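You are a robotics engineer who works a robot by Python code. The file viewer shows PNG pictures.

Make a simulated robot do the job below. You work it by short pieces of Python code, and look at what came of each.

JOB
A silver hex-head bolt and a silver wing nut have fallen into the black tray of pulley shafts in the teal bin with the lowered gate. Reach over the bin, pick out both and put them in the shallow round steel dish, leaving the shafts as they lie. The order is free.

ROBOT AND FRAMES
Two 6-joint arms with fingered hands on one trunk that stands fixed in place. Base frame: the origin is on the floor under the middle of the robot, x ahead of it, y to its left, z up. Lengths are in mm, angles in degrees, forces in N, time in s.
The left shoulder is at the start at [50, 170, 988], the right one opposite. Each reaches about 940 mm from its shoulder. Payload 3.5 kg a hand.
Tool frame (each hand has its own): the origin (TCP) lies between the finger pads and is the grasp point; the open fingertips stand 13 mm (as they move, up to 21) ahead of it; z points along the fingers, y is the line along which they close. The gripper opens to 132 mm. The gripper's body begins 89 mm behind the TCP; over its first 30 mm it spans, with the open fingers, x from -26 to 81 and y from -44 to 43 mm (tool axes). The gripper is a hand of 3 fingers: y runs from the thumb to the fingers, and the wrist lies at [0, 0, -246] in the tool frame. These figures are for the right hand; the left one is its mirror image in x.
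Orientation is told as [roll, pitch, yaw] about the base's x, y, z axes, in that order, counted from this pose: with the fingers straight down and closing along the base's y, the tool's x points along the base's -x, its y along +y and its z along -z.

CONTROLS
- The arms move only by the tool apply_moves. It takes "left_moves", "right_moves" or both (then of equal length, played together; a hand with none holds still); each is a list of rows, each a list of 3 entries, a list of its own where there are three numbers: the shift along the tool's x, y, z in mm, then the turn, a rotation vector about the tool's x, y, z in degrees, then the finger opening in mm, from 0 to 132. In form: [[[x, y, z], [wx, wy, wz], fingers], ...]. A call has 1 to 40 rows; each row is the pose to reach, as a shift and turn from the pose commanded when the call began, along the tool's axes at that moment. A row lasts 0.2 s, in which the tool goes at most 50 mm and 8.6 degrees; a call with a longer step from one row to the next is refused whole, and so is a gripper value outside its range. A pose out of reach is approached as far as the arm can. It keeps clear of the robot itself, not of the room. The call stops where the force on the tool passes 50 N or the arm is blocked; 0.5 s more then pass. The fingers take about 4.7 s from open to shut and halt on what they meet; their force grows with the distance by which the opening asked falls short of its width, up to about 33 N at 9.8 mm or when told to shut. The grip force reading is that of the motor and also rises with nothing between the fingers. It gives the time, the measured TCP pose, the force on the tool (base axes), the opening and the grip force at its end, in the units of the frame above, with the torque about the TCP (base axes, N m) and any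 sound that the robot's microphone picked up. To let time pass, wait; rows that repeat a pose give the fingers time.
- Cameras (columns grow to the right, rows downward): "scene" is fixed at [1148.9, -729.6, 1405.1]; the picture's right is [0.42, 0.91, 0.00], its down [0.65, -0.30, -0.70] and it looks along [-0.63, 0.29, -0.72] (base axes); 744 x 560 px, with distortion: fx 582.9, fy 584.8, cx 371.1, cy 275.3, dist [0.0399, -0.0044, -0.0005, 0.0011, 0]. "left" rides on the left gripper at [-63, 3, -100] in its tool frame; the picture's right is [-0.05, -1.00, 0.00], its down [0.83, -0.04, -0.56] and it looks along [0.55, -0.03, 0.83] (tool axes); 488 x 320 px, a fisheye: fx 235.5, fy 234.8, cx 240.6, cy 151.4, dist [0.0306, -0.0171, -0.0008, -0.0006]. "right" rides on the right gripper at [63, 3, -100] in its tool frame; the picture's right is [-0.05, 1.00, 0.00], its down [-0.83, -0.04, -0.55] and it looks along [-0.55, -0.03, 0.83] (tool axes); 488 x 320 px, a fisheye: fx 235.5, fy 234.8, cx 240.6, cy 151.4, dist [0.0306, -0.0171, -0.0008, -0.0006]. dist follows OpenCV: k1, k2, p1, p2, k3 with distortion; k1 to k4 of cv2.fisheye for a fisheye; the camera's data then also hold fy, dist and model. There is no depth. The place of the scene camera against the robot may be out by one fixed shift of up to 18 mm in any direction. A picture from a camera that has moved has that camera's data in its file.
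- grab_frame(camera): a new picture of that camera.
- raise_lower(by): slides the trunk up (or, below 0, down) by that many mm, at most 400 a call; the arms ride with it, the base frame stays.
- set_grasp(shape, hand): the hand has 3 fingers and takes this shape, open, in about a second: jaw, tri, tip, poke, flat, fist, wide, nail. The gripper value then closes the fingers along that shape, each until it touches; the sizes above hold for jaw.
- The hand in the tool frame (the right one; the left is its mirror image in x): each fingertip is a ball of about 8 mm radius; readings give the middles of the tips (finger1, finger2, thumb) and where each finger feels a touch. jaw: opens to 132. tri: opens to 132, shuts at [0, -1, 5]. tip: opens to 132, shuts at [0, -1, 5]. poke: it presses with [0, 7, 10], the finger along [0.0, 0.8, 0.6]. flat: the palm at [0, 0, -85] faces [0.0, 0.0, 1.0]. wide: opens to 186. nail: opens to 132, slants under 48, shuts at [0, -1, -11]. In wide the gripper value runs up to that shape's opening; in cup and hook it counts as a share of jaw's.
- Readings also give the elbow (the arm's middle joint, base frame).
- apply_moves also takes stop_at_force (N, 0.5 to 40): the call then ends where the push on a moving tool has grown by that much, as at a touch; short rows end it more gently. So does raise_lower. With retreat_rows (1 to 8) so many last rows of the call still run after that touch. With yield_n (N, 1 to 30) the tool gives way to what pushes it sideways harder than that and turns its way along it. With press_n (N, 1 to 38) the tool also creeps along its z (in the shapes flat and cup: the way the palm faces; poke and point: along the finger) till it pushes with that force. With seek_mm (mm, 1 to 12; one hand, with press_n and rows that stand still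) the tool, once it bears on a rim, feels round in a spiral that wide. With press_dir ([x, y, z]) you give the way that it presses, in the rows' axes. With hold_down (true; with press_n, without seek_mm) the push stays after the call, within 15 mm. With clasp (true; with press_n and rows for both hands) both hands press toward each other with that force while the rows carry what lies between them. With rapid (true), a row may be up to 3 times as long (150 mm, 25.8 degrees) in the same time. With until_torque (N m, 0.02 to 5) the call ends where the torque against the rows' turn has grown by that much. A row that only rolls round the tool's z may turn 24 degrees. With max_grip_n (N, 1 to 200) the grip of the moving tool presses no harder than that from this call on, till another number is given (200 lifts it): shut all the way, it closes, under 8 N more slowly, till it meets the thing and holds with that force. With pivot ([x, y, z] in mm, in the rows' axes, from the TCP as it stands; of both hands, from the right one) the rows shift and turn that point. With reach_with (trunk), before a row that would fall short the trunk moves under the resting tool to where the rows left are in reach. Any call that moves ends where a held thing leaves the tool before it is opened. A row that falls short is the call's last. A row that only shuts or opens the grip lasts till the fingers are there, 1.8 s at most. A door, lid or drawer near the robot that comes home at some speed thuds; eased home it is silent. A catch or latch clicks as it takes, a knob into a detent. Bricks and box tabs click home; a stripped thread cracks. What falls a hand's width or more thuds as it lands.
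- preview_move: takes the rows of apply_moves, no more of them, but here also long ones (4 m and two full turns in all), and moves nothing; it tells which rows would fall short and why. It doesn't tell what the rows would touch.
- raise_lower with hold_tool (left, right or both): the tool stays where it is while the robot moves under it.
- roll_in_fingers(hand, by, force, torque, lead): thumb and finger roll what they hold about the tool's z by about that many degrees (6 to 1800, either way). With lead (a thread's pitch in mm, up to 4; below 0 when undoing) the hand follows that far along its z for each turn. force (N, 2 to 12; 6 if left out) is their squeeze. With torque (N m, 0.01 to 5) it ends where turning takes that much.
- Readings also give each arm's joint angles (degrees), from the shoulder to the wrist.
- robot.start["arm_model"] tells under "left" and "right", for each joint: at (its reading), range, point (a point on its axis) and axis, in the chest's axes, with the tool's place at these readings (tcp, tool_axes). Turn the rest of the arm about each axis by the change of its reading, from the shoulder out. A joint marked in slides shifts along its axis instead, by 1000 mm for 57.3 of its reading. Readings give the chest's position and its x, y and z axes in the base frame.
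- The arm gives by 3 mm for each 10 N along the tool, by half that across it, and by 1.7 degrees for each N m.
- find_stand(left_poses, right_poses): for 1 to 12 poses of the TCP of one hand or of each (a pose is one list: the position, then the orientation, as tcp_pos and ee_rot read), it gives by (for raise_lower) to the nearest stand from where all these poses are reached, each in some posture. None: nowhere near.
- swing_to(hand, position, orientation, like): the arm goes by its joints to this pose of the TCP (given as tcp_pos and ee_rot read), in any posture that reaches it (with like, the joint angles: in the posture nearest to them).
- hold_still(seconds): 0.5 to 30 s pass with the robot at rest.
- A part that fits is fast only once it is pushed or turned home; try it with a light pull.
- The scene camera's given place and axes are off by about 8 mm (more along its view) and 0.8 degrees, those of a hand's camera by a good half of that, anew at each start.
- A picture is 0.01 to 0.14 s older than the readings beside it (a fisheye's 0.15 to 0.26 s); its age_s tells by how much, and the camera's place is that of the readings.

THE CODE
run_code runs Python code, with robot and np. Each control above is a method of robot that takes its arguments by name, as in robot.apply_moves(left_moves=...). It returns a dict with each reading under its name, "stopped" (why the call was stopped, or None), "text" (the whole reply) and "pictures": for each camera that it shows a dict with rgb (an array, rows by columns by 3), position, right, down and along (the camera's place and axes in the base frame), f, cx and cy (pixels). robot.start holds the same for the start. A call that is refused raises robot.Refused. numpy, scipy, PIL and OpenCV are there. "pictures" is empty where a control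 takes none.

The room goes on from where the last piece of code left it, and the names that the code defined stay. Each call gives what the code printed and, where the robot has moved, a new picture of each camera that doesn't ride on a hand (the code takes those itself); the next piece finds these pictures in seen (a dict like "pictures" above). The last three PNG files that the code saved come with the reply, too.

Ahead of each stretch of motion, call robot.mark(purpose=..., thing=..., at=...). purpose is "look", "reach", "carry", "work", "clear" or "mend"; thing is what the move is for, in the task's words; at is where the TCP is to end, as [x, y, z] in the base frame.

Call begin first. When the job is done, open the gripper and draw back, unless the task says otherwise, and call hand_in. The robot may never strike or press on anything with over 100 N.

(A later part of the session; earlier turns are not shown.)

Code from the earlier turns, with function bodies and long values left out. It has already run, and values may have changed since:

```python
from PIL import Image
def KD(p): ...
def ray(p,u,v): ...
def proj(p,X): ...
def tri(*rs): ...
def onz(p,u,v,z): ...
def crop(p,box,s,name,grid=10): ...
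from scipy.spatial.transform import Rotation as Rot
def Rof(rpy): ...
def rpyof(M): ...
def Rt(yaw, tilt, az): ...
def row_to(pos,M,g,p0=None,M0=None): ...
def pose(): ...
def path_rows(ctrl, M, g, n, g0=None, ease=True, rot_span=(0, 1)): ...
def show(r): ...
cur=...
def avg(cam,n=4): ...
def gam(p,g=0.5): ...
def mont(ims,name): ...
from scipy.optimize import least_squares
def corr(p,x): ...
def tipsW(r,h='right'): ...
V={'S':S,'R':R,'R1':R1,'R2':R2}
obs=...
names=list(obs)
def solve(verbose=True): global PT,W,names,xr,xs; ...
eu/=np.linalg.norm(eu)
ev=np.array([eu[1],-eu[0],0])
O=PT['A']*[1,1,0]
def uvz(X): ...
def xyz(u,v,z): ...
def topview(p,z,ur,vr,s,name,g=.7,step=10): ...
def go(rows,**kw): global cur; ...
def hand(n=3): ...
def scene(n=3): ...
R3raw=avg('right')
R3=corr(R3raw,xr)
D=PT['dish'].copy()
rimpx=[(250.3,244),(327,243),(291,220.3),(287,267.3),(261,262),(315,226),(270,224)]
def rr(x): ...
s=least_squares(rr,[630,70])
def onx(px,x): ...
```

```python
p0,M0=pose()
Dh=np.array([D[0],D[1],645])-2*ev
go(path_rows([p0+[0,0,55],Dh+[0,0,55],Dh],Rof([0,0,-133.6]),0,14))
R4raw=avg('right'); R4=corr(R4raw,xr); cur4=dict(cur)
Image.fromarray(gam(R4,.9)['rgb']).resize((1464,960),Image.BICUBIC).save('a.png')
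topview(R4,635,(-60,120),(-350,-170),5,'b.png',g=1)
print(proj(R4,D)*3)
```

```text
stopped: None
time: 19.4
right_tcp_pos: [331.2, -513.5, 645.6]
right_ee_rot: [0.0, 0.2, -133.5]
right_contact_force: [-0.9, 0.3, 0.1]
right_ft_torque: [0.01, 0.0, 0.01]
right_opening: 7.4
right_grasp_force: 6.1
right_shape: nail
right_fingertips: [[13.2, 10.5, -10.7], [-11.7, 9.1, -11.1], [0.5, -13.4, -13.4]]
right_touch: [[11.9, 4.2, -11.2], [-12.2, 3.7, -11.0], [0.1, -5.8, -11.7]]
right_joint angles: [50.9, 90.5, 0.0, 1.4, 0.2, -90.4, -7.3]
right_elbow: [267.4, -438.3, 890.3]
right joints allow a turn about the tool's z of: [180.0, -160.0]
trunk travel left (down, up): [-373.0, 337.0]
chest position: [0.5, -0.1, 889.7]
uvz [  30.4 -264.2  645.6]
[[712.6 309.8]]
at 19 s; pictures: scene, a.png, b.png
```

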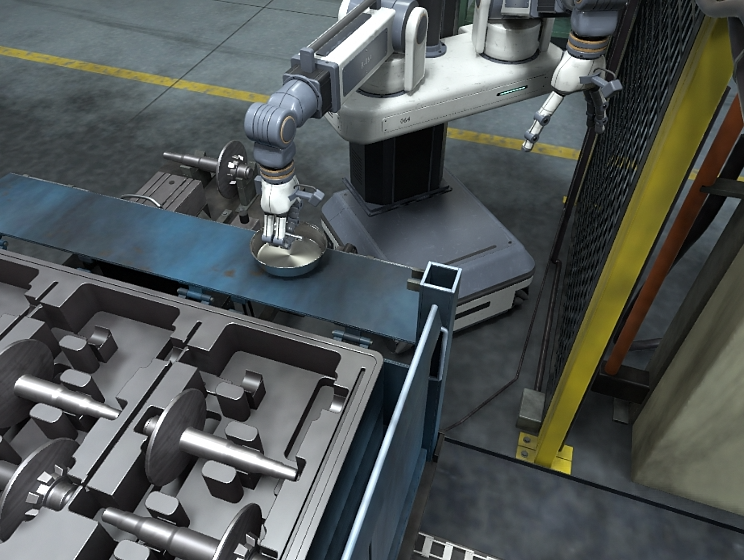

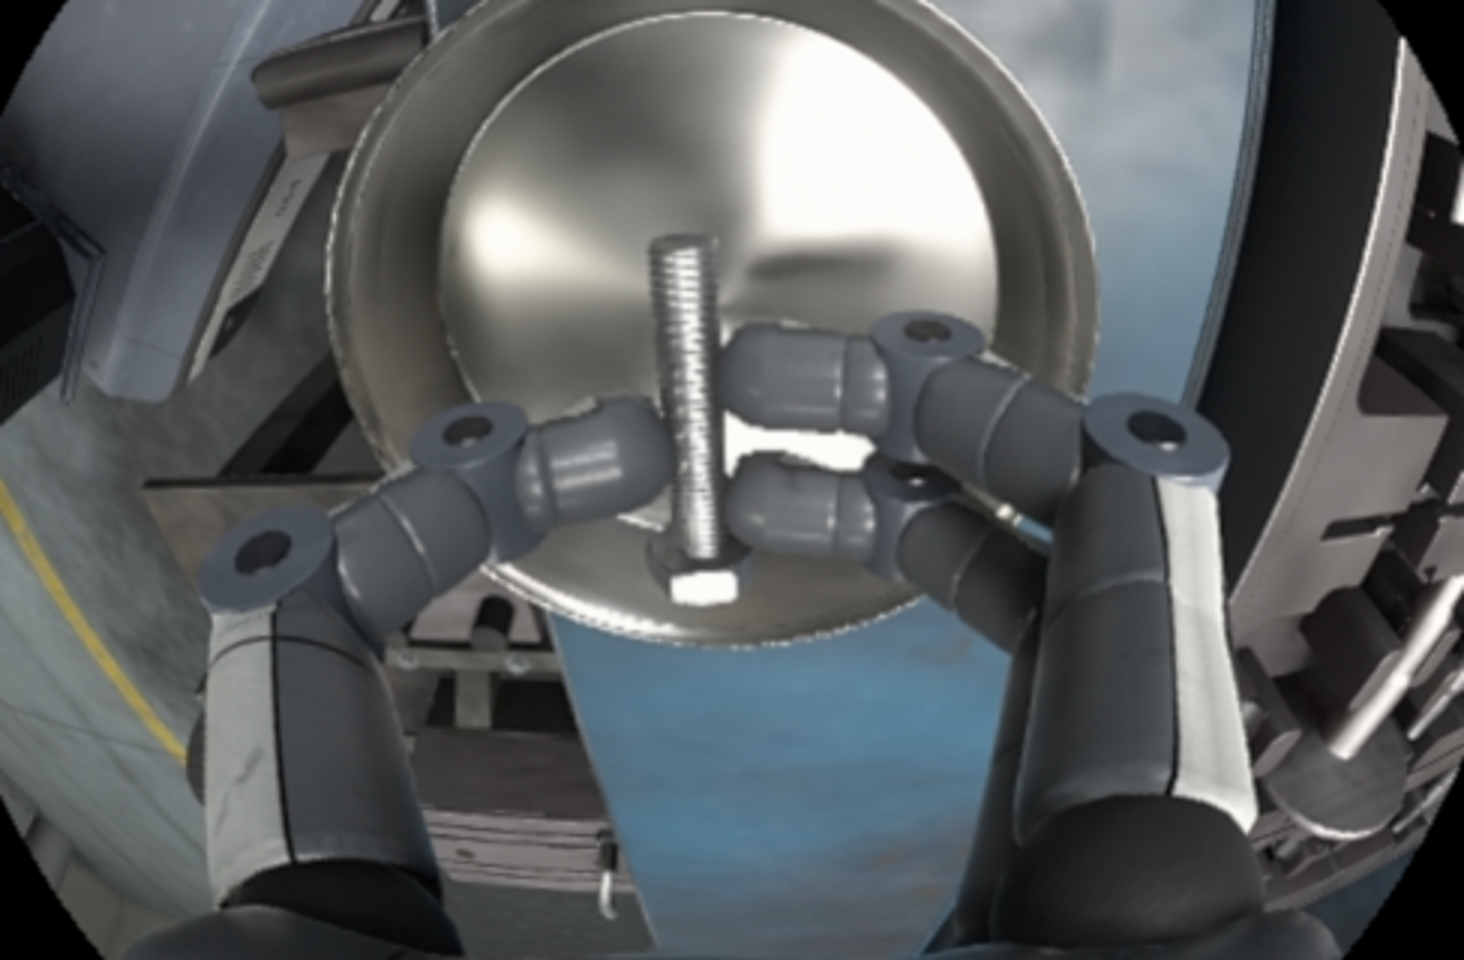

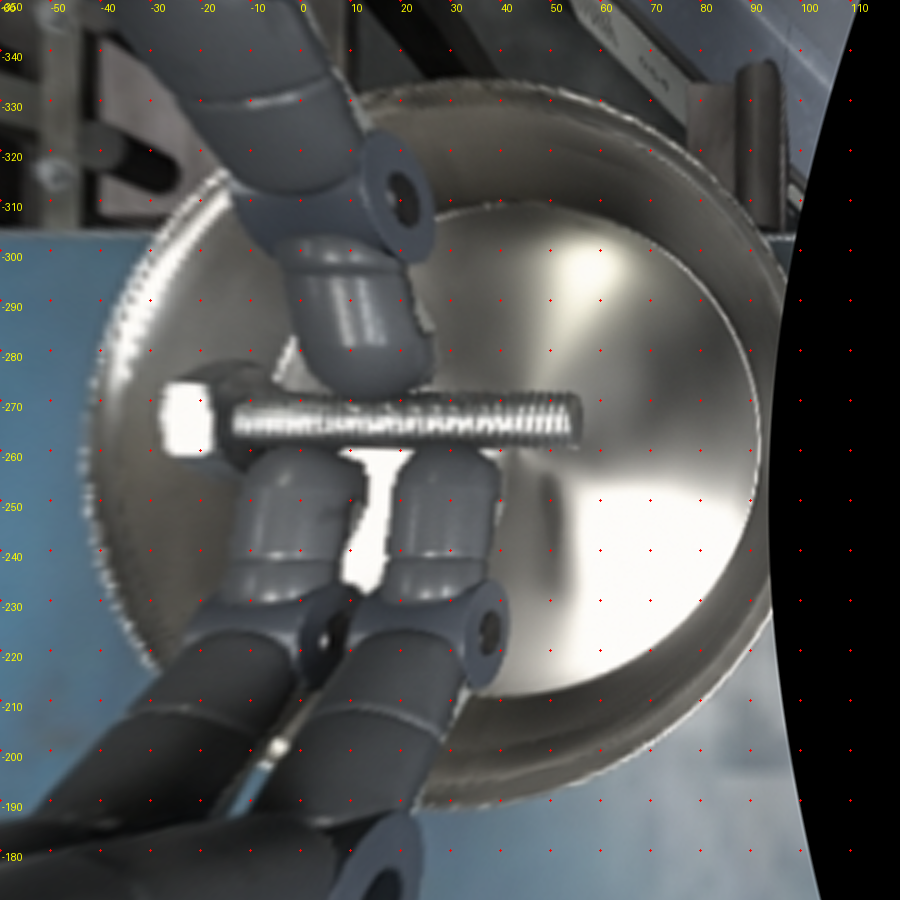

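```python
go([[[-2,0,6],[0,0,0],0],[[-6,0,17],[0,0,0],0],[[-9,0,28],[0,0,0],0],[[-10,0,35],[0,0,0],0]])
go([[[0,0,z],[0,0,0],0] for z in np.arange(1.5,16.6,1.5).tolist()],stop_at_force=2)
```

```text
stopped: None
time: 20.6
right_tcp_pos: [324.0, -522.3, 610.7]
right_ee_rot: [0.0, 0.2, -133.6]
right_contact_force: [0.5, 0.2, 0.3]
right_ft_torque: [-0.02, 0.01, -0.01]
right_opening: 7.4
right_grasp_force: 5.9
right_shape: nail
right_fingertips: [[13.2, 10.5, -10.7], [-11.7, 9.1, -11.1], [0.5, -13.4, -13.4]]
right_touch: [[12.1, 3.8, -10.5], [-11.9, 4.1, -10.6], [-0.4, -5.5, -11.9]]
right_joint angles: [52.1, 85.9, 0.0, 1.5, 0.2, -85.9, -8.6]
right_elbow: [262.1, -443.5, 864.6]
right joints allow a turn about the tool's z of: [180.0, -160.0]
trunk travel left (down, up): [-373.0, 337.0]
chest position: [0.5, -0.2, 889.7]
uvz [  19.1 -263.2  610.7]
stopped: stopped in row 7 (right hand): the force on the tool changed by as much as was asked; the commanded pose now lies on the row's line, as far along as the tool got
time: 22.5
right_tcp_pos: [325.3, -521.3, 604.0]
right_ee_rot: [0.1, 0.2, -133.5]
right_contact_force: [-0.2, 1.1, 0.1]
right_ft_torque: [-0.03, -0.01, 0.0]
right_opening: 6.9
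right_grasp_force: 6.4
right_shape: nail
right_fingertips: [[13.2, 10.5, -10.7], [-11.7, 9.7, -11.6], [-0.8, -14.0, -11.6]]
right_touch: [[12.4, 4.4, -9.2], [-12.5, 2.6, -10.8], [0.2, -6.8, -11.9]]
right_joint angles: [52.1, 85.1, 0.0, 1.5, 0.2, -85.0, -8.6]
right_elbow: [260.8, -442.8, 860.3]
right joints allow a turn about the tool's z of: [180.0, -160.0]
trunk travel left (down, up): [-375.0, 335.0]
chest position: [0.5, -0.1, 889.7]
stopped in row 7 (right hand): the force on the tool changed by as much as was asked; the commanded pose now lies on the row's line, as far along as the tool got
uvz [  20.7 -262.9  604. ]
at 23 s; pictures: scene
```

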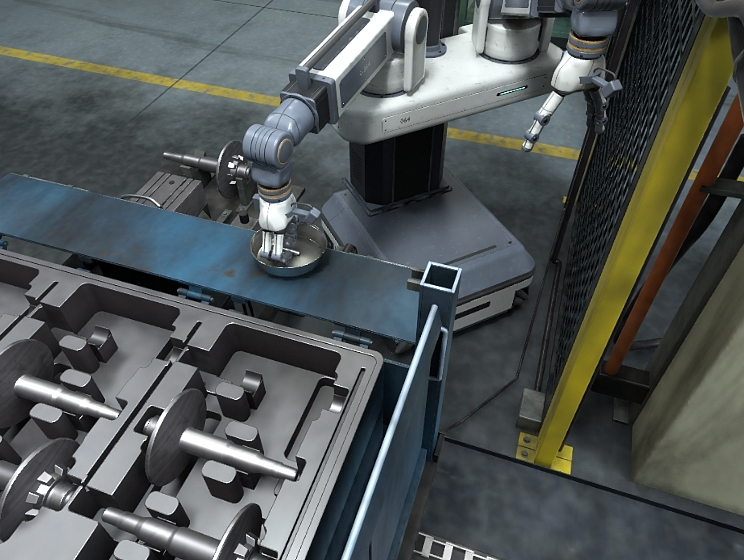

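```python
p0,M0=pose()
robot.mark(purpose='clear',thing='silver hex-head bolt',at=[float(x) for x in p0+[0,0,60]])
go([[[0,0,0],[0,0,0],21]]+[[[0,0,-z],[0,0,0],21] for z in (4,14,30,48,60)])
Image.fromarray(gam(hand(),.9)['rgb']).resize((1464,960),Image.BICUBIC).save('a.png')
topview(R3,538,(-60,30),(-20,60),10,'b.png')
```

```text
stopped: None
time: 25.2
right_tcp_pos: [324.8, -521.7, 664.0]
right_ee_rot: [0.1, 0.2, -133.5]
right_contact_force: [-0.2, -0.4, 1.4]
right_ft_torque: [0.05, -0.01, 0.02]
right_opening: 21.8
right_grasp_force: 0.1
right_shape: nail
right_fingertips: [[11.9, 19.3, -9.5], [-12.3, 17.8, -11.2], [0.3, -20.0, -11.9]]
right_joint angles: [52.1, 92.8, 0.0, 1.5, 0.2, -92.7, -8.5]
right_elbow: [260.9, -442.7, 906.8]
right joints allow a turn about the tool's z of: [180.0, -160.0]
trunk travel left (down, up): [-375.0, 335.0]
chest position: [0.5, -0.1, 889.7]
uvz [  20.1 -263.   664. ]
at 25 s; pictures: scene, a.png, b.png
```

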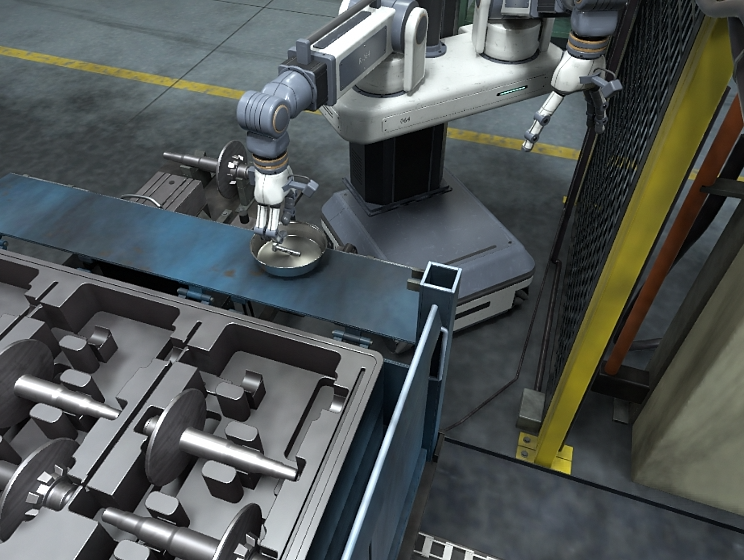

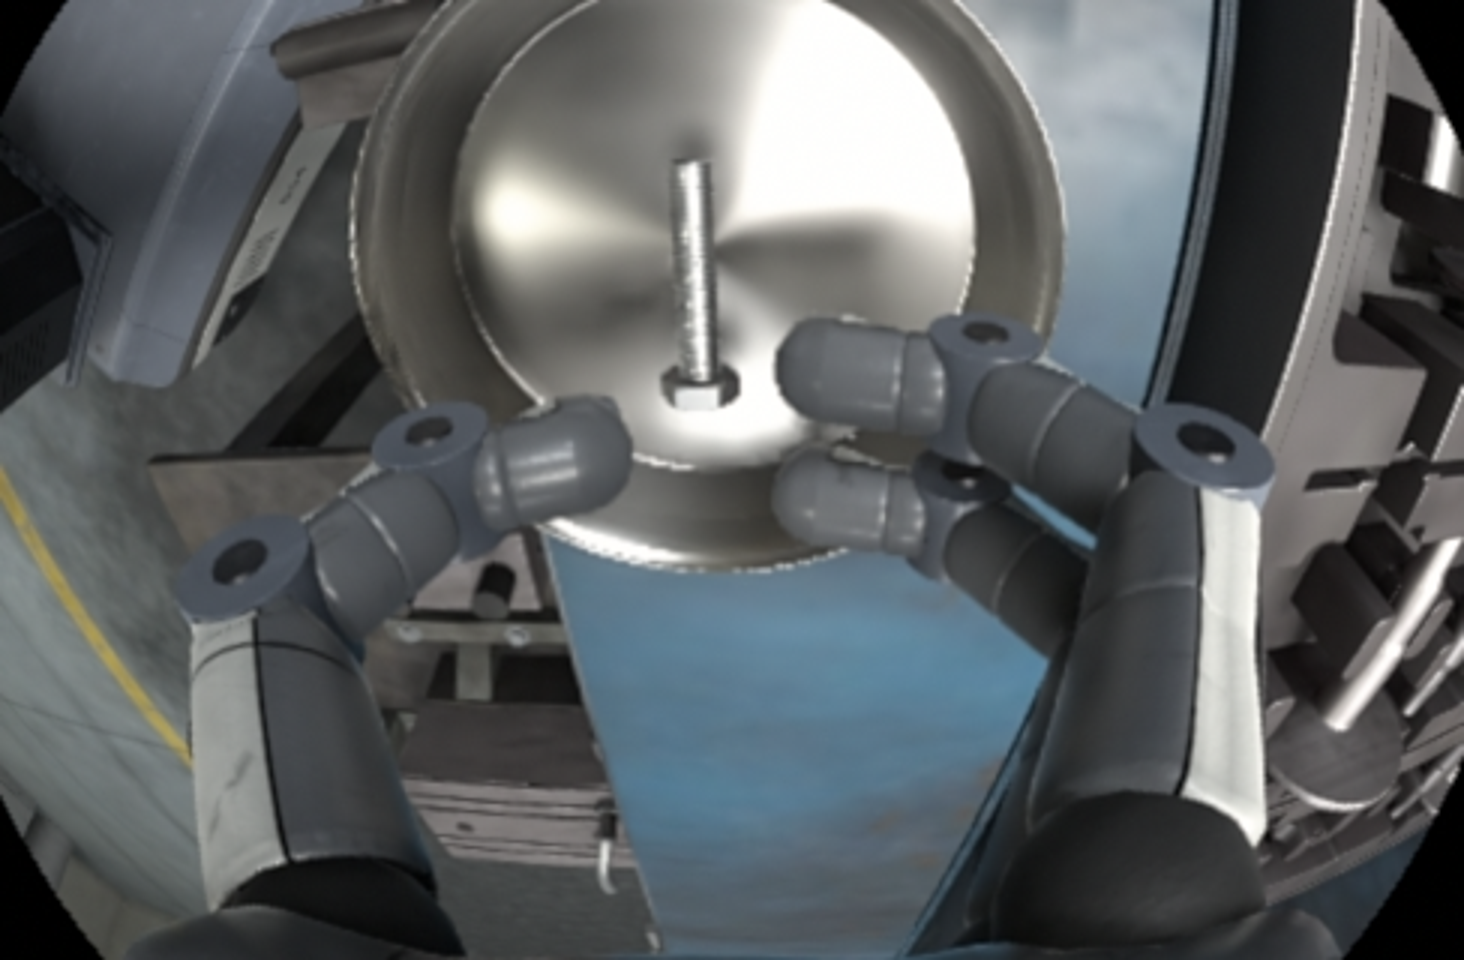

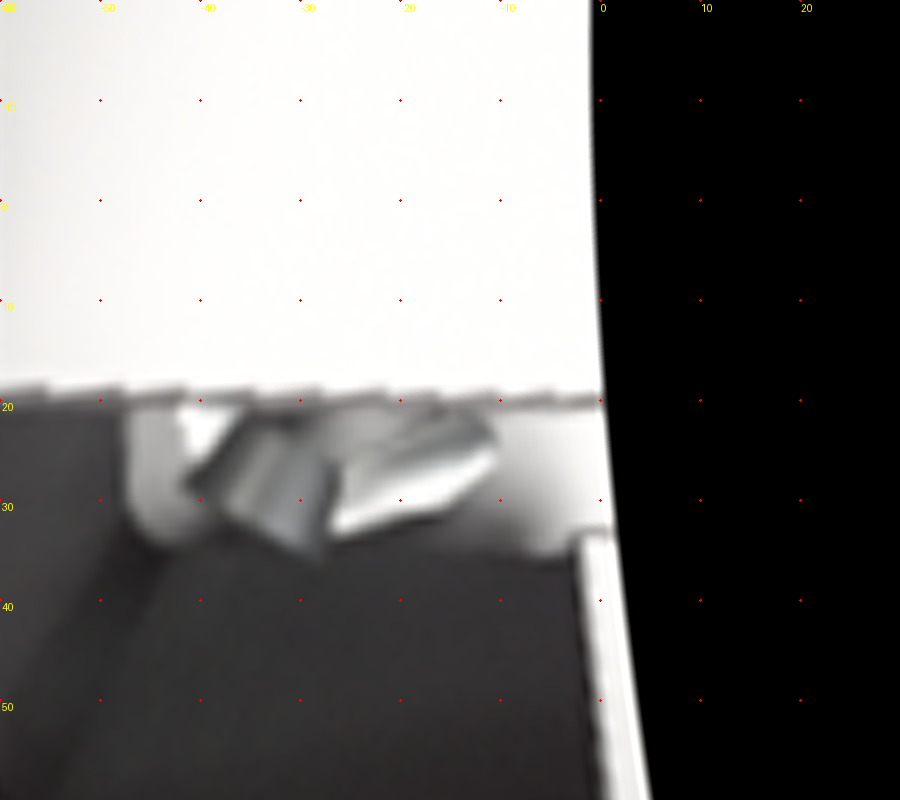

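```python
AZV=np.degrees(np.arctan2(ev[1],ev[0]))
p0,M0=pose(); Lk=xyz(-15,19,634)
robot.mark(purpose='look',thing='silver wing nut',at=[float(x) for x in Lk])
ok=go(path_rows([p0+[0,0,25]+60*ev,Lk+[0,0,55]-20*ev,Lk],Rt(-134.6,8.5,AZV),22,13))
if ok:
    R5raw=avg('right',6); R5=corr(R5raw,xr); cur5=dict(cur)
    Image.fromarray(gam(R5,.8)['rgb']).resize((1464,960),Image.BICUBIC).save('a.png')
    topview(R5,538,(-60,60),(-20,60),10,'b.png')
    print(uvz(R5['position']))
```

```text
stopped: None
time: 28.0
right_tcp_pos: [499.5, -744.3, 631.9]
right_ee_rot: [8.1, 0.0, -134.5]
right_contact_force: [0.1, 0.2, -0.1]
right_ft_torque: [0.0, 0.05, 0.0]
right_opening: 21.7
right_grasp_force: 0.0
right_shape: nail
right_fingertips: [[11.9, 19.3, -9.5], [-11.7, 19.0, -11.4], [0.3, -20.0, -11.9]]
right_joint angles: [52.4, 89.0, 0.0, 15.8, 1.2, -80.9, -7.9]
right_elbow: [413.2, -639.7, 878.4]
right joints allow a turn about the tool's z of: [180.0, -160.0]
trunk travel left (down, up): [-375.0, 335.0]
chest position: [0.7, -0.3, 889.7]
uvz [-15.8  17.7 631.9]
[ 43.2  10.1 733. ]
at 28 s; pictures: scene, a.png, b.png
```

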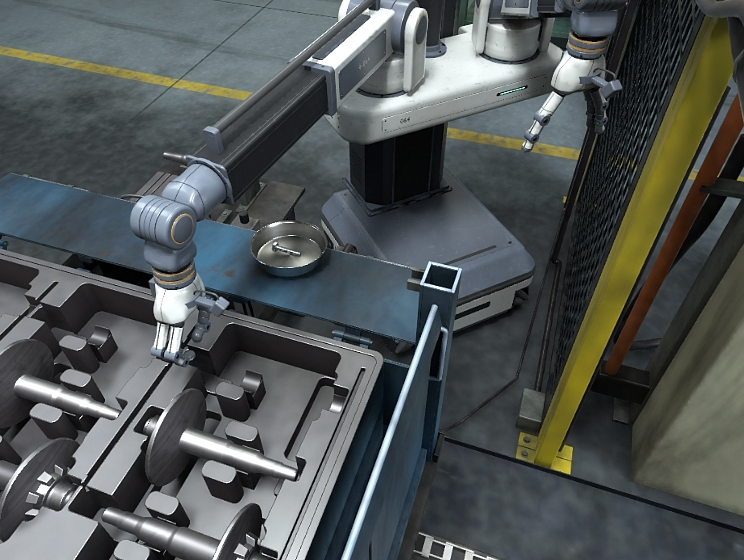

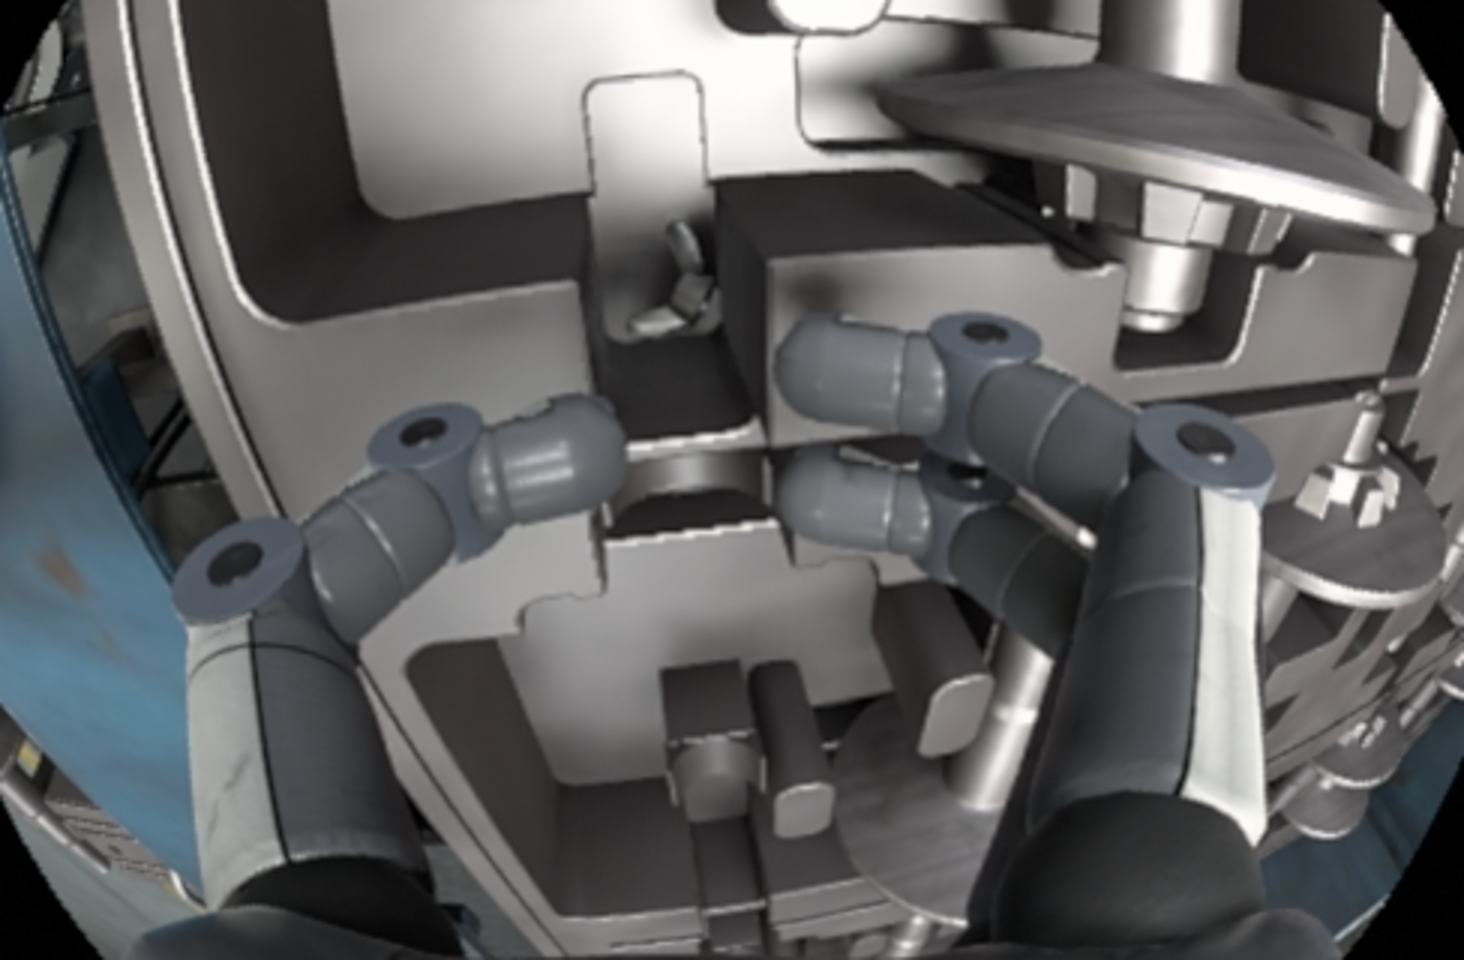

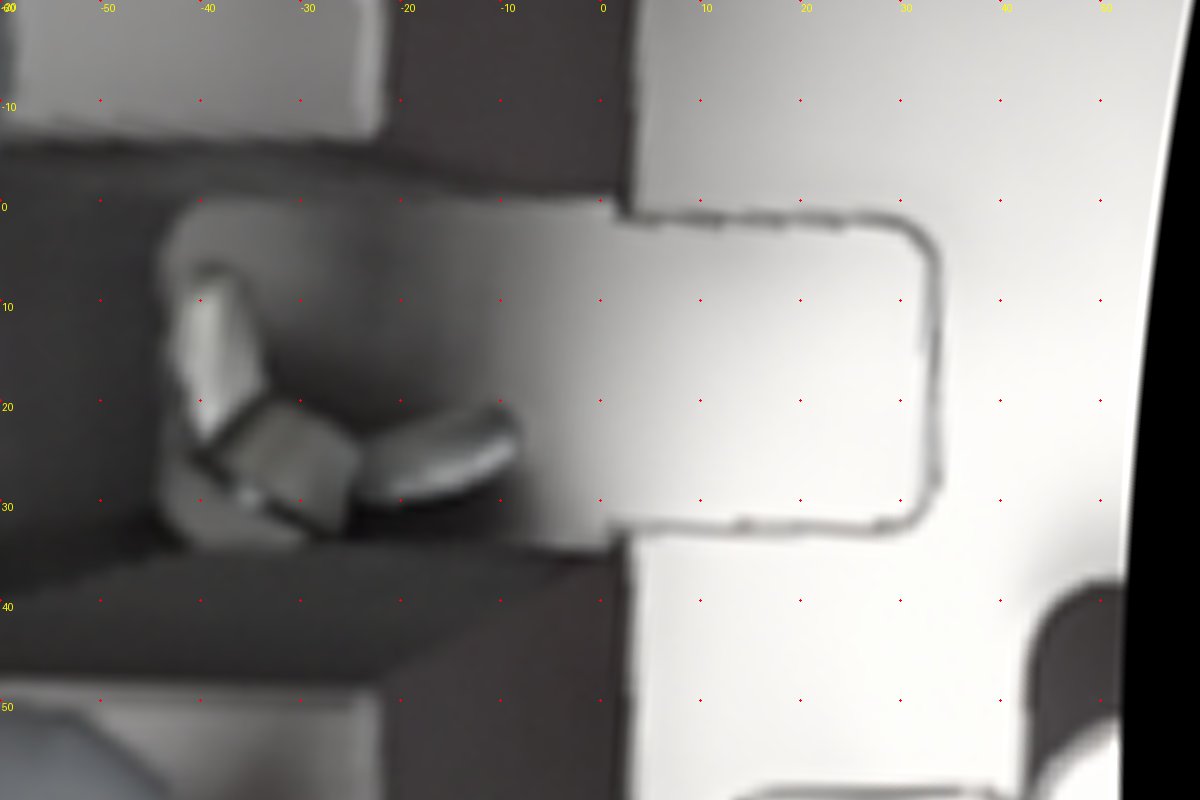

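```python
crop(gam(R5,.6),(175,5,305,155),8,'a.png')
crop(gam(R3,.6),(285,0,385,95),10,'b.png')
crop(gam(R5,.6),(195,62,250,122),18,'c.png',grid=5)
```

```text
at 28 s; pictures: a.png, b.png, c.png
```

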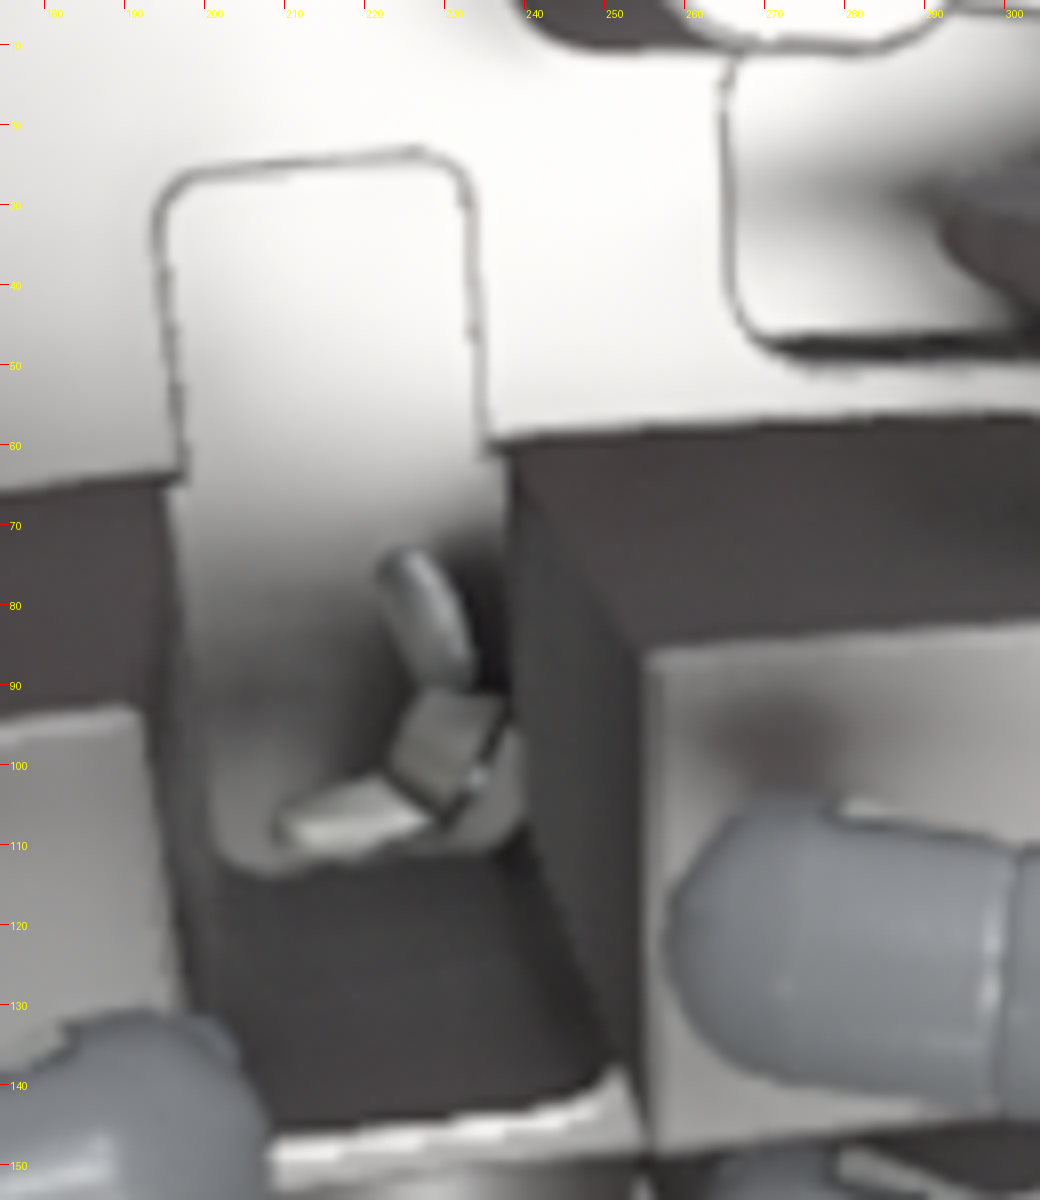

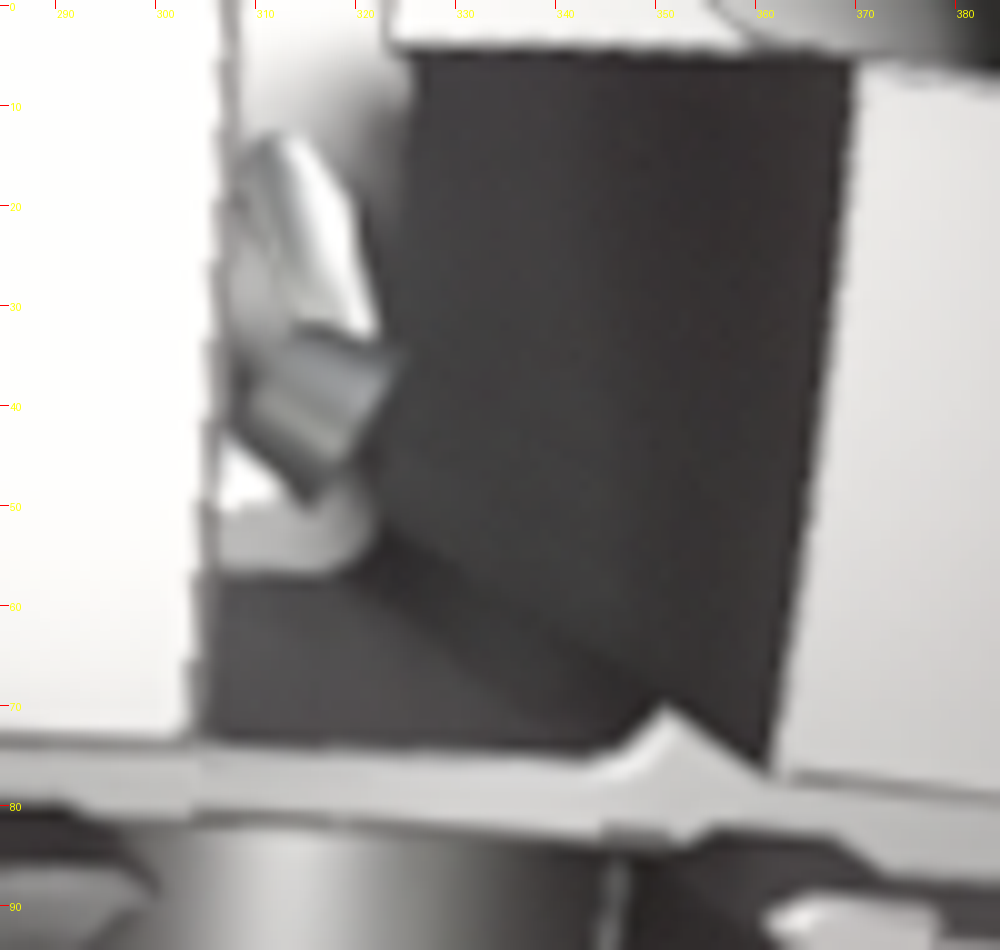

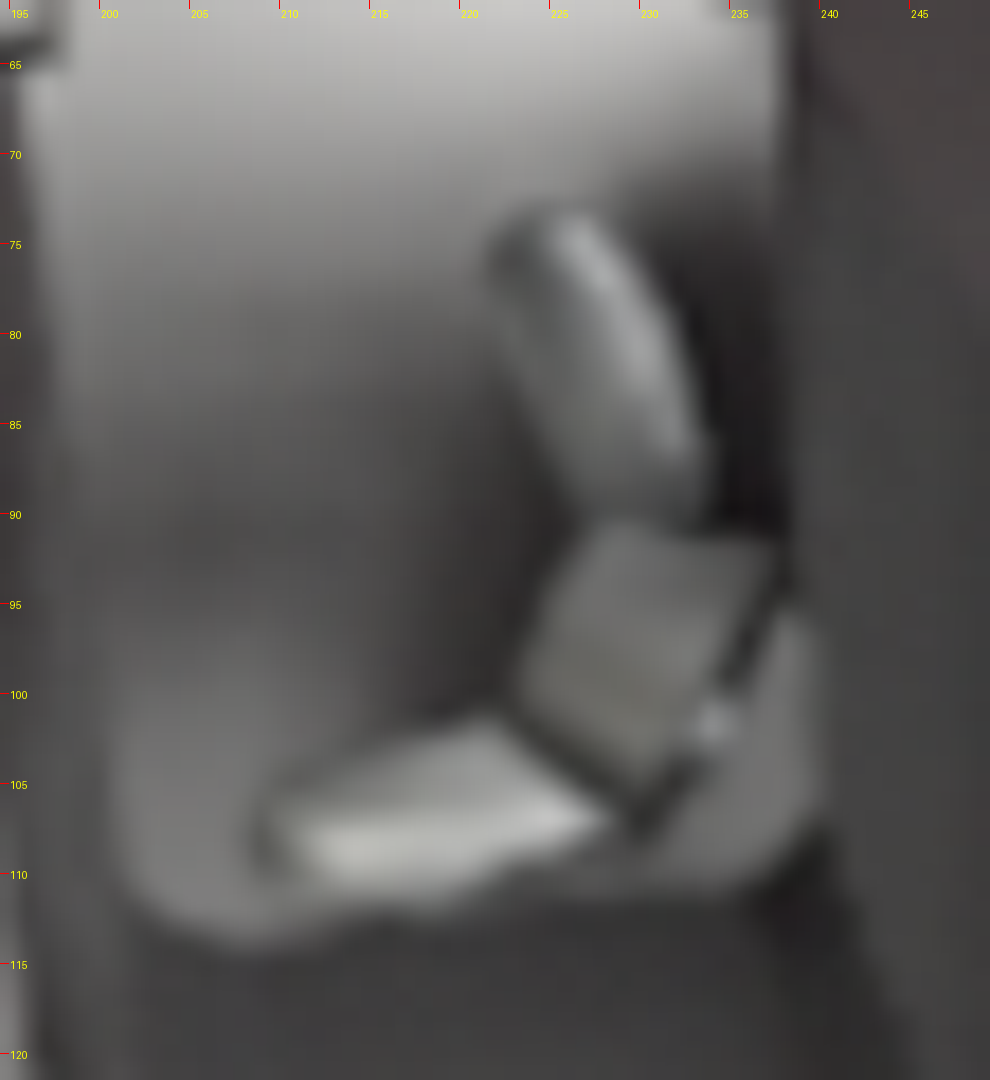

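```python
V['R3']=R3raw; V['R5']=R5raw
obs['A']['R5']=(192,92.3); obs['C']['R5']=(255,85.3); obs['C']['R3']=(370.3,5.7)
obs['D']['R5']=(255,148.7); obs['D']['R3']=(361.7,77); obs['B']['R3']=(303.5,73.3)
obs['tip']['R3']=(226.8,62.5)
obs['peak']={'R5':(251.7,137.7),'R3':(351.2,69.8),'R2':(215.8,130),'S':(188.7,348.7)}
obs['padC']={'R5':(235.3,61),'R3':(323.3,4.7)}
obs['ribfloor']={'R5':(238.3,59.3),'S':(206.8,394.2)}
obs['wing1']={'R5':(225,73),'R3':(312,12.6)}
obs['hubc']={'R5':(238.3,91.5),'R3':(325,34.5)}
obs['hubd']={'R5':(230,107),'R3':(315.3,49)}
obs['pocketcorner']={'R5':(195,63.7),'S':(218.3,376)}
solve()
for n in names: print(n,uvz(PT[n]))
def Z(v,px,z): return uvz(onz(W[v],*px,z))
for z in (538,541,544):
    print(z,'pad end R5',Z('R5',(214,24.7),z),'R2',Z('R2',(284.5,86),z),'side R5',Z('R5',(195.5,45),z),'R2',Z('R2',(272,73.3),z),'far R5',Z('R5',(234,40),z),'R2',Z('R2',(270,99.5),z),'S',Z('S',(210,391.3),z))
```

```text
[15.   1.6 -4.2 -0.2  0.1  1. ] [ 2.5  4.4  0.6 -0.1  0.4  0.2]
[ -0.1   0.1  -0.   -0.1  -0.1   0.1   0.3  -0.2   0.1   0.1   0.3  -0.3
   0.3  -0.6   0.9   0.2  -0.    0.1  -1.   -1.   -0.8   0.2   0.   -0.4
   0.9   2.4   0.2  -0.2   0.1   0.1   0.8   1.9  -1.7   2.4  -0.1  -0.1
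   0.2  -1.6   0.2   0.5  -0.5  -0.9  -0.2  -0.2  -2.1   0.4  -0.2  -0.2
   0.2   0.9   1.2  -1.9   1.    0.2   2.5   0.8  -0.2  -0.2   0.2  -0.3
   0.2   0.1   0.2  -0.1   1.2  -1.2   1.1  -0.7   0.3   0.1   1.1   1.5
   0.    0.2  -0.2  -0.2  -0.1   0.4  -0.7  -0.2   0.5   0.8  -0.3  -1.6
  -1.1  -1.5  -0.7  -0.7   0.7   1.7  -0.    0.6   1.2  -0.4  -0.5  -0.1
   1.2  -0.2   0.2   1.6  -1.1  -0.5  -0.4  -0.7  -0.5  -0.    0.5   0.2
  -0.2   0.1   0.2  -0.2   0.2   0.4  -0.4  -0.3   0.1  -0.   -0.    0.
   1.7  -0.4  -0.5   0.4  -0.6   0.1   0.4  -0.    0.4   0.   -2.3   0.5
   0.3  -0.4   0.2   0.2 -22.1  30.2   0.6   0.5  -0.5  -0.5  -0.   -0.
  -0.1  -0.   -0.8  -0.6   0.6   0.7   0.1   0.1  -0.1  -0.1  -0.1  -0.1
   0.1   0.1  -0.3  -0.3  -1.1   0.1]
A [ 497.8 -720.7  607. ]
B [ 467.8 -751.   606.3]
C [ 523.3 -745.9  607. ]
D [ 493.  -775.5  607.7]
tip [ 444.1 -715.6  613.2]
head [ 404.5 -756.5  614.8]
dish [ 331.7 -515.7  601.3]
cr [ 538.9 -673.4  576.1]
crR [ 562.5 -651.4  579.4]
post [ 581.1 -710.7  593.5]
peak [ 492.9 -774.2  595.1]
padC [ 521.7 -745.2  532.3]
ribfloor [ 524.2 -747.   527.4]
wing1 [ 508.5 -743.6  537.2]
hubc [ 503.9 -762.9  541.2]
hubd [ 489.2 -765.6  544.5]
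pocketcorner [ 497.8 -719.8  530.4]
A [ -0.2  -0.1 607. ]
B [-42.8  -0.2 606.3]
C [ -0.2  35.8 607. ]
D [-42.6  34.9 607.7]
tip [-34.3 -41.9 613.2]
head [-91.2 -41.4 614.8]
dish [  29.1 -262.3  601.3]
cr [ 62.4  -4.1 576.1]
crR [ 94.7  -2.7 579.4]
post [ 65.5  52.2 593.5]
peak [-41.6  33.9 595.1]
padC [ -0.9  34.1 532.3]
ribfloor [ -0.3  37.1 527.4]
wing1 [ -9.   23.6 537.2]
hubc [-25.9  33.8 541.2]
hubd [-38.1  25.3 544.5]
pocketcorner [  0.5  -0.7 530.4]
538 pad end R5 [ 32.5  18.1 538. ] R2 [ 31.1  15.2 538. ] side R5 [ 17.5   1.9 538. ] R2 [ 16.8   0.2 538. ] far R5 [ 18.5  33.2 538. ] R2 [ 15.3  31.5 538. ] S [  7.6  35.4 538. ]
541 pad end R5 [ 32.6  18.  541. ] R2 [ 30.5  14.  541. ] side R5 [ 17.8   2.1 541. ] R2 [ 16.4  -0.9 541. ] far R5 [ 18.9  32.8 541. ] R2 [ 14.9  30.1 541. ] S [  9.2  36.9 541. ]
544 pad end R5 [ 32.8  17.9 544. ] R2 [ 29.9  12.8 544. ] side R5 [ 18.2   2.2 544. ] R2 [ 16.   -1.9 544. ] far R5 [ 19.2  32.5 544. ] R2 [ 14.5  28.7 544. ] S [ 10.8  38.4 544. ]
at 28 s; pictures: none, as the robot has not moved
```

```python
print('cradle',[uvz(onz(W['S'],*p,z)) for p,z in [((245.3,369),579),((260.8,373.8),579),((252,396),579),((265,392),530),((255.5,409),530)]])
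print('post',[uvz(onz(W['S'],*p,593.5)) for p in [(215,390),(224,381.5),(243,388),(235,399.5)]])
print('shaft end',uvz(tri(ray(W['S'],146,425),ray(W['R5'],385,107))[0]))
print('disc near edge',[uvz(onz(W['R5'],292,33,z)) for z in (580,600,620)])
BOX=np.array([[-42,0,-95,0,500,610],[-42,0,35.5,300,500,610],[-92,-51,-95,-6,500,610],[-92,-51,40,300,500,610],[-70,-42,-95,300,500,598],
[-300,260,-92,-69,500,611],[62,95,-4,32,500,582],[43,88,38,66,500,597],[88,140,92,120,500,597],[18,50,72,220,500,655],[215,260,-90,300,500,610]],float)
BN=['boss','rib','lboss','lrib','endwall','rim','cradle','post','post2','disc','rwall']
def sdf(Pn):
    lo=BOX[:,0::2];hi=BOX[:,1::2]
    q=np.maximum(lo[None]-Pn[:,None],Pn[:,None]-hi[None])
    return np.linalg.norm(np.maximum(q,0),axis=2)+np.minimum(q.max(2),0)
def chain(a):
    p=[np.array([30,-92.5])]
    for L_,t in zip((50,33,23),a): p.append(p[-1]+L_*np.array([np.sin(np.radians(t)),np.cos(np.radians(t))]))
    return np.array(p)
AO=np.array([30.5,23,16.]); AS=np.array([5,-21,-38.])
def jawchain(g):
    ss=np.linspace(0,1,201); ys=[chain(AS+(AO-AS)*s)[-1,0] for s in ss]; return chain(AS+(AO-AS)*np.interp(g/2+8.4,ys,ss))
NAIL=np.array([[30,-92.5],[55.3,-48.9],[38.7,-20.4],[19.3,-11.5]])
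def spheres(c):
    out=[]
    for x,sg,r in ((12,1,8.3),(-12,1,8.3),(0,-1,9.2)):
        for i in range(3):
            for s in np.linspace(0,1,6):
                p=c[i]*(1-s)+c[i+1]*s; out.append([x,sg*p[0],p[1],r+(1.7 if (s==0 or i==0) else .5 if i==1 else 0)])
    for x in (-16,16,45,70):
        for y in ((-34,0,34) if x<20 else (0,)): out.append([x,y,-100,11])
    return np.array(out)
E=np.stack([eu,ev,[0,0,1]])
def clear(p,M,sp):
    Pn=(p-O+sp[:,:3]@M.T)@E.T; d=sdf(Pn)-sp[:,3:4]; i,j=np.unravel_index(d.argmin(),d.shape); return round(float(d[i,j]),1),BN[j],sp[i,:3]
SH=np.array([50.1,-169.6,890.6])
def reach(p,M): return np.linalg.norm(p-246*M[:,2]-SH)
print(chain(AO),chain(AS),jawchain(30))
sp=spheres(jawchain(32)); tz=jawchain(32)[-1,1]
for v in (22,15,5,-5,-12,-20,-28,-36):
    for u in (10,20,30,40,55,70):
        good=[]
        for yaw in range(-310,30,10):
            for t in range(0,15):
                M=Rt(yaw-4.6,t,AZV); p=xyz(u,v,543)-tz*M[:,2]
                if reach(p,M)<694: break
            if clear(p,M,sp)[0]>1.5: good.append(yaw-4.6)
        if good: print(u,v,t,[int(g) for g in good])
```

```text
cradle [array([ 63.7,  -2.4, 579. ]), array([ 93.3,  -2.1, 579. ]), array([ 99.4,  41.6, 579. ]), array([ 95.5,   1.8, 530. ]), array([ 95.3,  37.4, 530. ])]
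post [array([ 43.4,  58.3, 593.5]), array([ 49.2,  39.2, 593.5]), array([ 84.8,  40.3, 593.5]), array([ 82.9,  63.7, 593.5])]
shaft end [-27.  147.8 592.8]
disc near edge [array([ 26.7,  67.1, 580. ]), array([ 28.7,  59.8, 600. ]), array([ 30.6,  52.4, 620. ])]
[[ 30.  -92.5]
 [ 55.4 -49.4]
 [ 68.3 -19. ]
 [ 74.6   3.1]] [[ 30.  -92.5]
 [ 34.4 -42.7]
 [ 22.5 -11.9]
 [  8.4   6.2]] [[ 30.  -92.5]
 [ 39.5 -43.4]
 [ 33.3 -11. ]
 [ 23.4   9.8]]
30 22 10 [-314]
30 15 8 [-314]
10 5 6 [-14]
30 5 6 [-314, -174]
40 5 6 [-174]
10 -5 4 [5]
20 -5 4 [5]
30 -5 4 [-314, -164, -154, 5, 15]
40 -5 4 [-174, -164, 5, 15]
55 -5 3 [-194, -184, 5, 15]
10 -12 3 [-144]
20 -12 2 [-144, -134, -124, 15]
30 -12 2 [-314, -154, -144, -134, -124, 5, 15]
40 -12 2 [-314, -304, -164, -154, -4, 5, 15]
55 -12 2 [-214, -204, -194, -184, -174, -4, 5, 15]
70 -12 2 [-214, -204, -14]
40 -20 0 [-164]
55 -20 0 [-224, -214, -204, -194, -184, -174, -24, -14, -4]
70 -20 0 [-234, -224, -214, -204, -24, -14]
55 -28 0 [-234, -224, -214, -204, -194, -184, -44, -34, -24]
70 -28 0 [-244, -234, -224, -214, -204, -44, -34, -24]
55 -36 0 [-234, -224, -214, -204, -194, -54, -44, -34]
70 -36 0 [-234, -224, -214, -204, -194, -54, -44, -34]
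at 28 s; pictures: none, as the robot has not moved
```

```python
print('hub',Z('R5',(230,98),540),'end floor',Z('R5',(228,111.3),533),'end top',Z('R5',(228,144.5),595),Z('R3',(325,74.3),595),Z('R2',(208.5,115),595))
BOX[9]=[18,50,66,230,500,640]; BOX=np.vstack([BOX,[18,50,82,215,500,678]]); BN.append('disc top'); BOX[6][3]=39
TH=np.array([.5,-74.9,4.1])
def Mdrag(al,be):
    return Rot.from_rotvec(np.radians(be)*np.array([np.sin(np.radians(AZV)),-np.cos(np.radians(AZV)),0])).as_matrix()@Rof([0,0,-44.6])@Rot.from_rotvec([-al,0,0],degrees=True).as_matrix()
MD=Mdrag(8,10); print(E@MD*10)
spo=spheres(chain(AO))
def tcp_for(u,v,z,M=None): M=MD if M is None else M; return xyz(u,v,z)-M@TH
for q in [(-32,18,630),(-32,18,610),(-32,20,585),(-32,22,559),(-32,22,545),(0,22,558),(22,18,558),(30,5,558),(35,-12,555)]:
    p=tcp_for(*q); print(q,clear(p,MD,spo),round(reach(p,MD),1))
p0,M0=pose(); H=tcp_for(-32,18,630)
rows=path_rows([p0+[0,0,60]-15*ev,H+[0,0,45]-15*ev,H],MD,132,20)
def check(rows,sps):
    p0,M0=pose()
    for i,r in enumerate(rows):
        p=p0+M0@np.array(r[0]); M=M0@Rot.from_rotvec(r[1],degrees=True).as_matrix()
        print(i,uvz(p),[clear(p,M,s)[:2] for s in sps],round(reach(p,M)))
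check(rows,[spo,spheres(NAIL)])
print(robot.preview_move(right_moves=rows)['text'])
```

```text
hub [-31.5  26.3 540. ] end floor [-47.2  24.1 533. ] end top [-44.8  17.9 595. ] [-45.6  16.5 595. ] [-46.8  17.7 595. ]
[[-0.   9.9  1.4]
 [-9.8 -0.2  1.7]
 [-1.7  1.4 -9.8]]
(-32, 18, 630) (18.0, 'rib', array([  0. , -74.6,   3.1])) 683.2
(-32, 18, 610) (7.4, 'endwall', array([  0. , -74.6,   3.1])) 683.7
(-32, 20, 585) (0.9, 'endwall', array([  0. , -74.6,   3.1])) 687.1
(-32, 22, 559) (0.9, 'endwall', array([  0. , -74.6,   3.1])) 691.5
(-32, 22, 545) (0.3, 'boss', array([  0. , -50.3, -58. ])) 693.2
(0, 22, 558) (4.0, 'rib', array([  0. , -74.6,   3.1])) 689.1
(22, 18, 558) (18.2, 'boss', array([  0. , -68.3, -19. ])) 684.2
(30, 5, 558) (17.8, 'cradle', array([  0. , -68.3, -19. ])) 671.1
(35, -12, 555) (15.5, 'cradle', array([  0. , -68.3, -19. ])) 654.6
0 [-15.7  17.4 633.2] [(0.4, 'boss'), (19.4, 'disc top')] 695
1 [-15.6  16.5 636.8] [(3.8, 'boss'), (20.7, 'disc top')] 693
2 [-15.1  15.1 642.1] [(5.2, 'disc top'), (23.0, 'disc top')] 691
3 [-14.   13.4 648.6] [(-0.4, 'disc top'), (26.1, 'disc top')] 688
4 [-12.   11.6 655.5] [(-6.9, 'disc top'), (30.4, 'disc top')] 685
5 [ -8.9   9.9 662.2] [(-1.9, 'disc top'), (34.9, 'disc top')] 681
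6 [ -4.7   8.2 668.2] [(-5.9, 'disc top'), (35.1, 'disc top')] 678
7 [  0.6   6.9 672.9] [(-0.2, 'disc top'), (36.7, 'disc top')] 675
8 [  6.5   6.  676.1] [(5.8, 'disc top'), (39.8, 'disc top')] 673
9 [ 12.9   5.6 677.5] [(12.4, 'disc top'), (42.8, 'disc top')] 671
10 [ 19.3   5.6 677.2] [(23.4, 'disc top'), (44.9, 'disc top')] 670
11 [ 25.3   6.2 675.2] [(35.1, 'disc top'), (46.0, 'disc top')] 670
12 [ 30.5   7.2 671.8] [(37.2, 'boss'), (47.2, 'disc top')] 671
13 [ 34.7   8.6 667.4] [(33.1, 'boss'), (48.7, 'disc top')] 673
14 [ 37.8  10.2 662.3] [(28.4, 'boss'), (48.7, 'disc')] 675
15 [ 39.9  11.8 657. ] [(23.6, 'boss'), (45.3, 'disc')] 677
16 [ 41.   13.4 652.1] [(20.4, 'boss'), (42.3, 'disc')] 679
17 [ 41.5  14.8 648. ] [(19.0, 'boss'), (40.0, 'disc')] 681
18 [ 41.6  15.6 645.3] [(18.7, 'boss'), (38.6, 'disc')] 683
19 [ 41.6  16.  644.3] [(18.0, 'rib'), (38.0, 'disc')] 683
every row is in reach
right fingertips at the last pose, as now bent (base frame): [[542.0, -681.0, 655.0], [558.0, -698.0, 660.0], [523.0, -718.0, 653.0]]
at 28 s; pictures: scene
```

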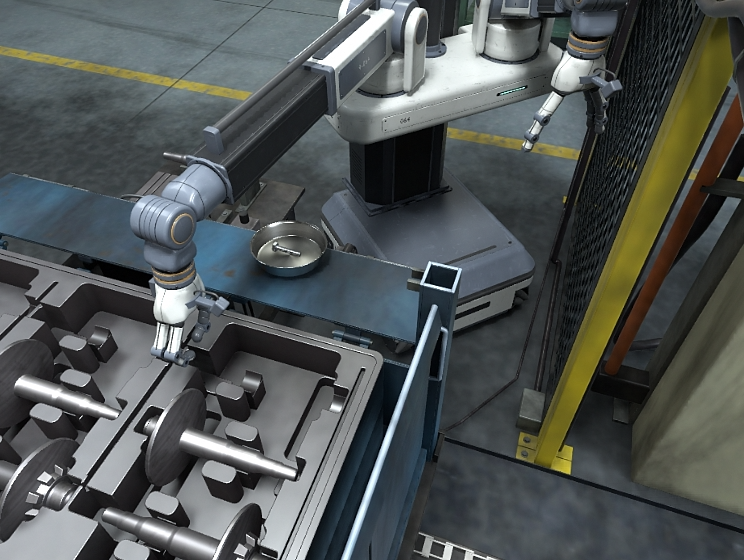

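```python
BOX[4][1]=-45
robot.mark(purpose='reach',thing='silver wing nut',at=[float(x) for x in tcp_for(-33,23,558)])
p0,M0=pose(); H=tcp_for(-31,18,626)
go(path_rows([p0+[0,0,55]-25*ev,H+[0,0,40]-20*ev,H],MD,132,20))
R6raw=avg('right',4); R6=corr(R6raw,xr); S6=scene()
Image.fromarray(gam(R6,.8)['rgb']).resize((1464,960),Image.BICUBIC).save('a.png')
topview(R6,607,(-90,110),(-60,80),6,'b.png')
crop(gam(S6,.7),(150,285,320,425),7,'c.png')
print([uvz(t) for t in tipsW(cur)],proj(S6,tipsW(cur)[2]))
```

```text
stopped: None
time: 32.2
right_tcp_pos: [539.6, -703.4, 639.7]
right_ee_rot: [8.2, -10.2, -44.9]
right_contact_force: [0.2, 0.1, 1.0]
right_ft_torque: [-0.03, 0.01, 0.0]
right_opening: 131.7
right_grasp_force: 0.0
right_shape: nail
right_fingertips: [[11.6, 74.4, 5.0], [-11.4, 74.2, 5.2], [-0.4, -74.7, 4.0]]
right_joint angles: [50.5, 89.4, 0.0, 15.0, 9.2, -80.0, -97.0]
right_elbow: [419.4, -618.4, 882.6]
right joints allow a turn about the tool's z of: [270.0, -70.0]
trunk travel left (down, up): [-375.0, 335.0]
chest position: [0.7, -0.3, 889.7]
uvz [ 41.5  17.5 639.7]
[array([115.9,   5.5, 643.2]), array([115.7,  28.2, 647.1]), array([-31.9,  20.1, 625.4])] [[182.8 348.2]]
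at 32 s; pictures: scene, a.png, b.png, c.png
```

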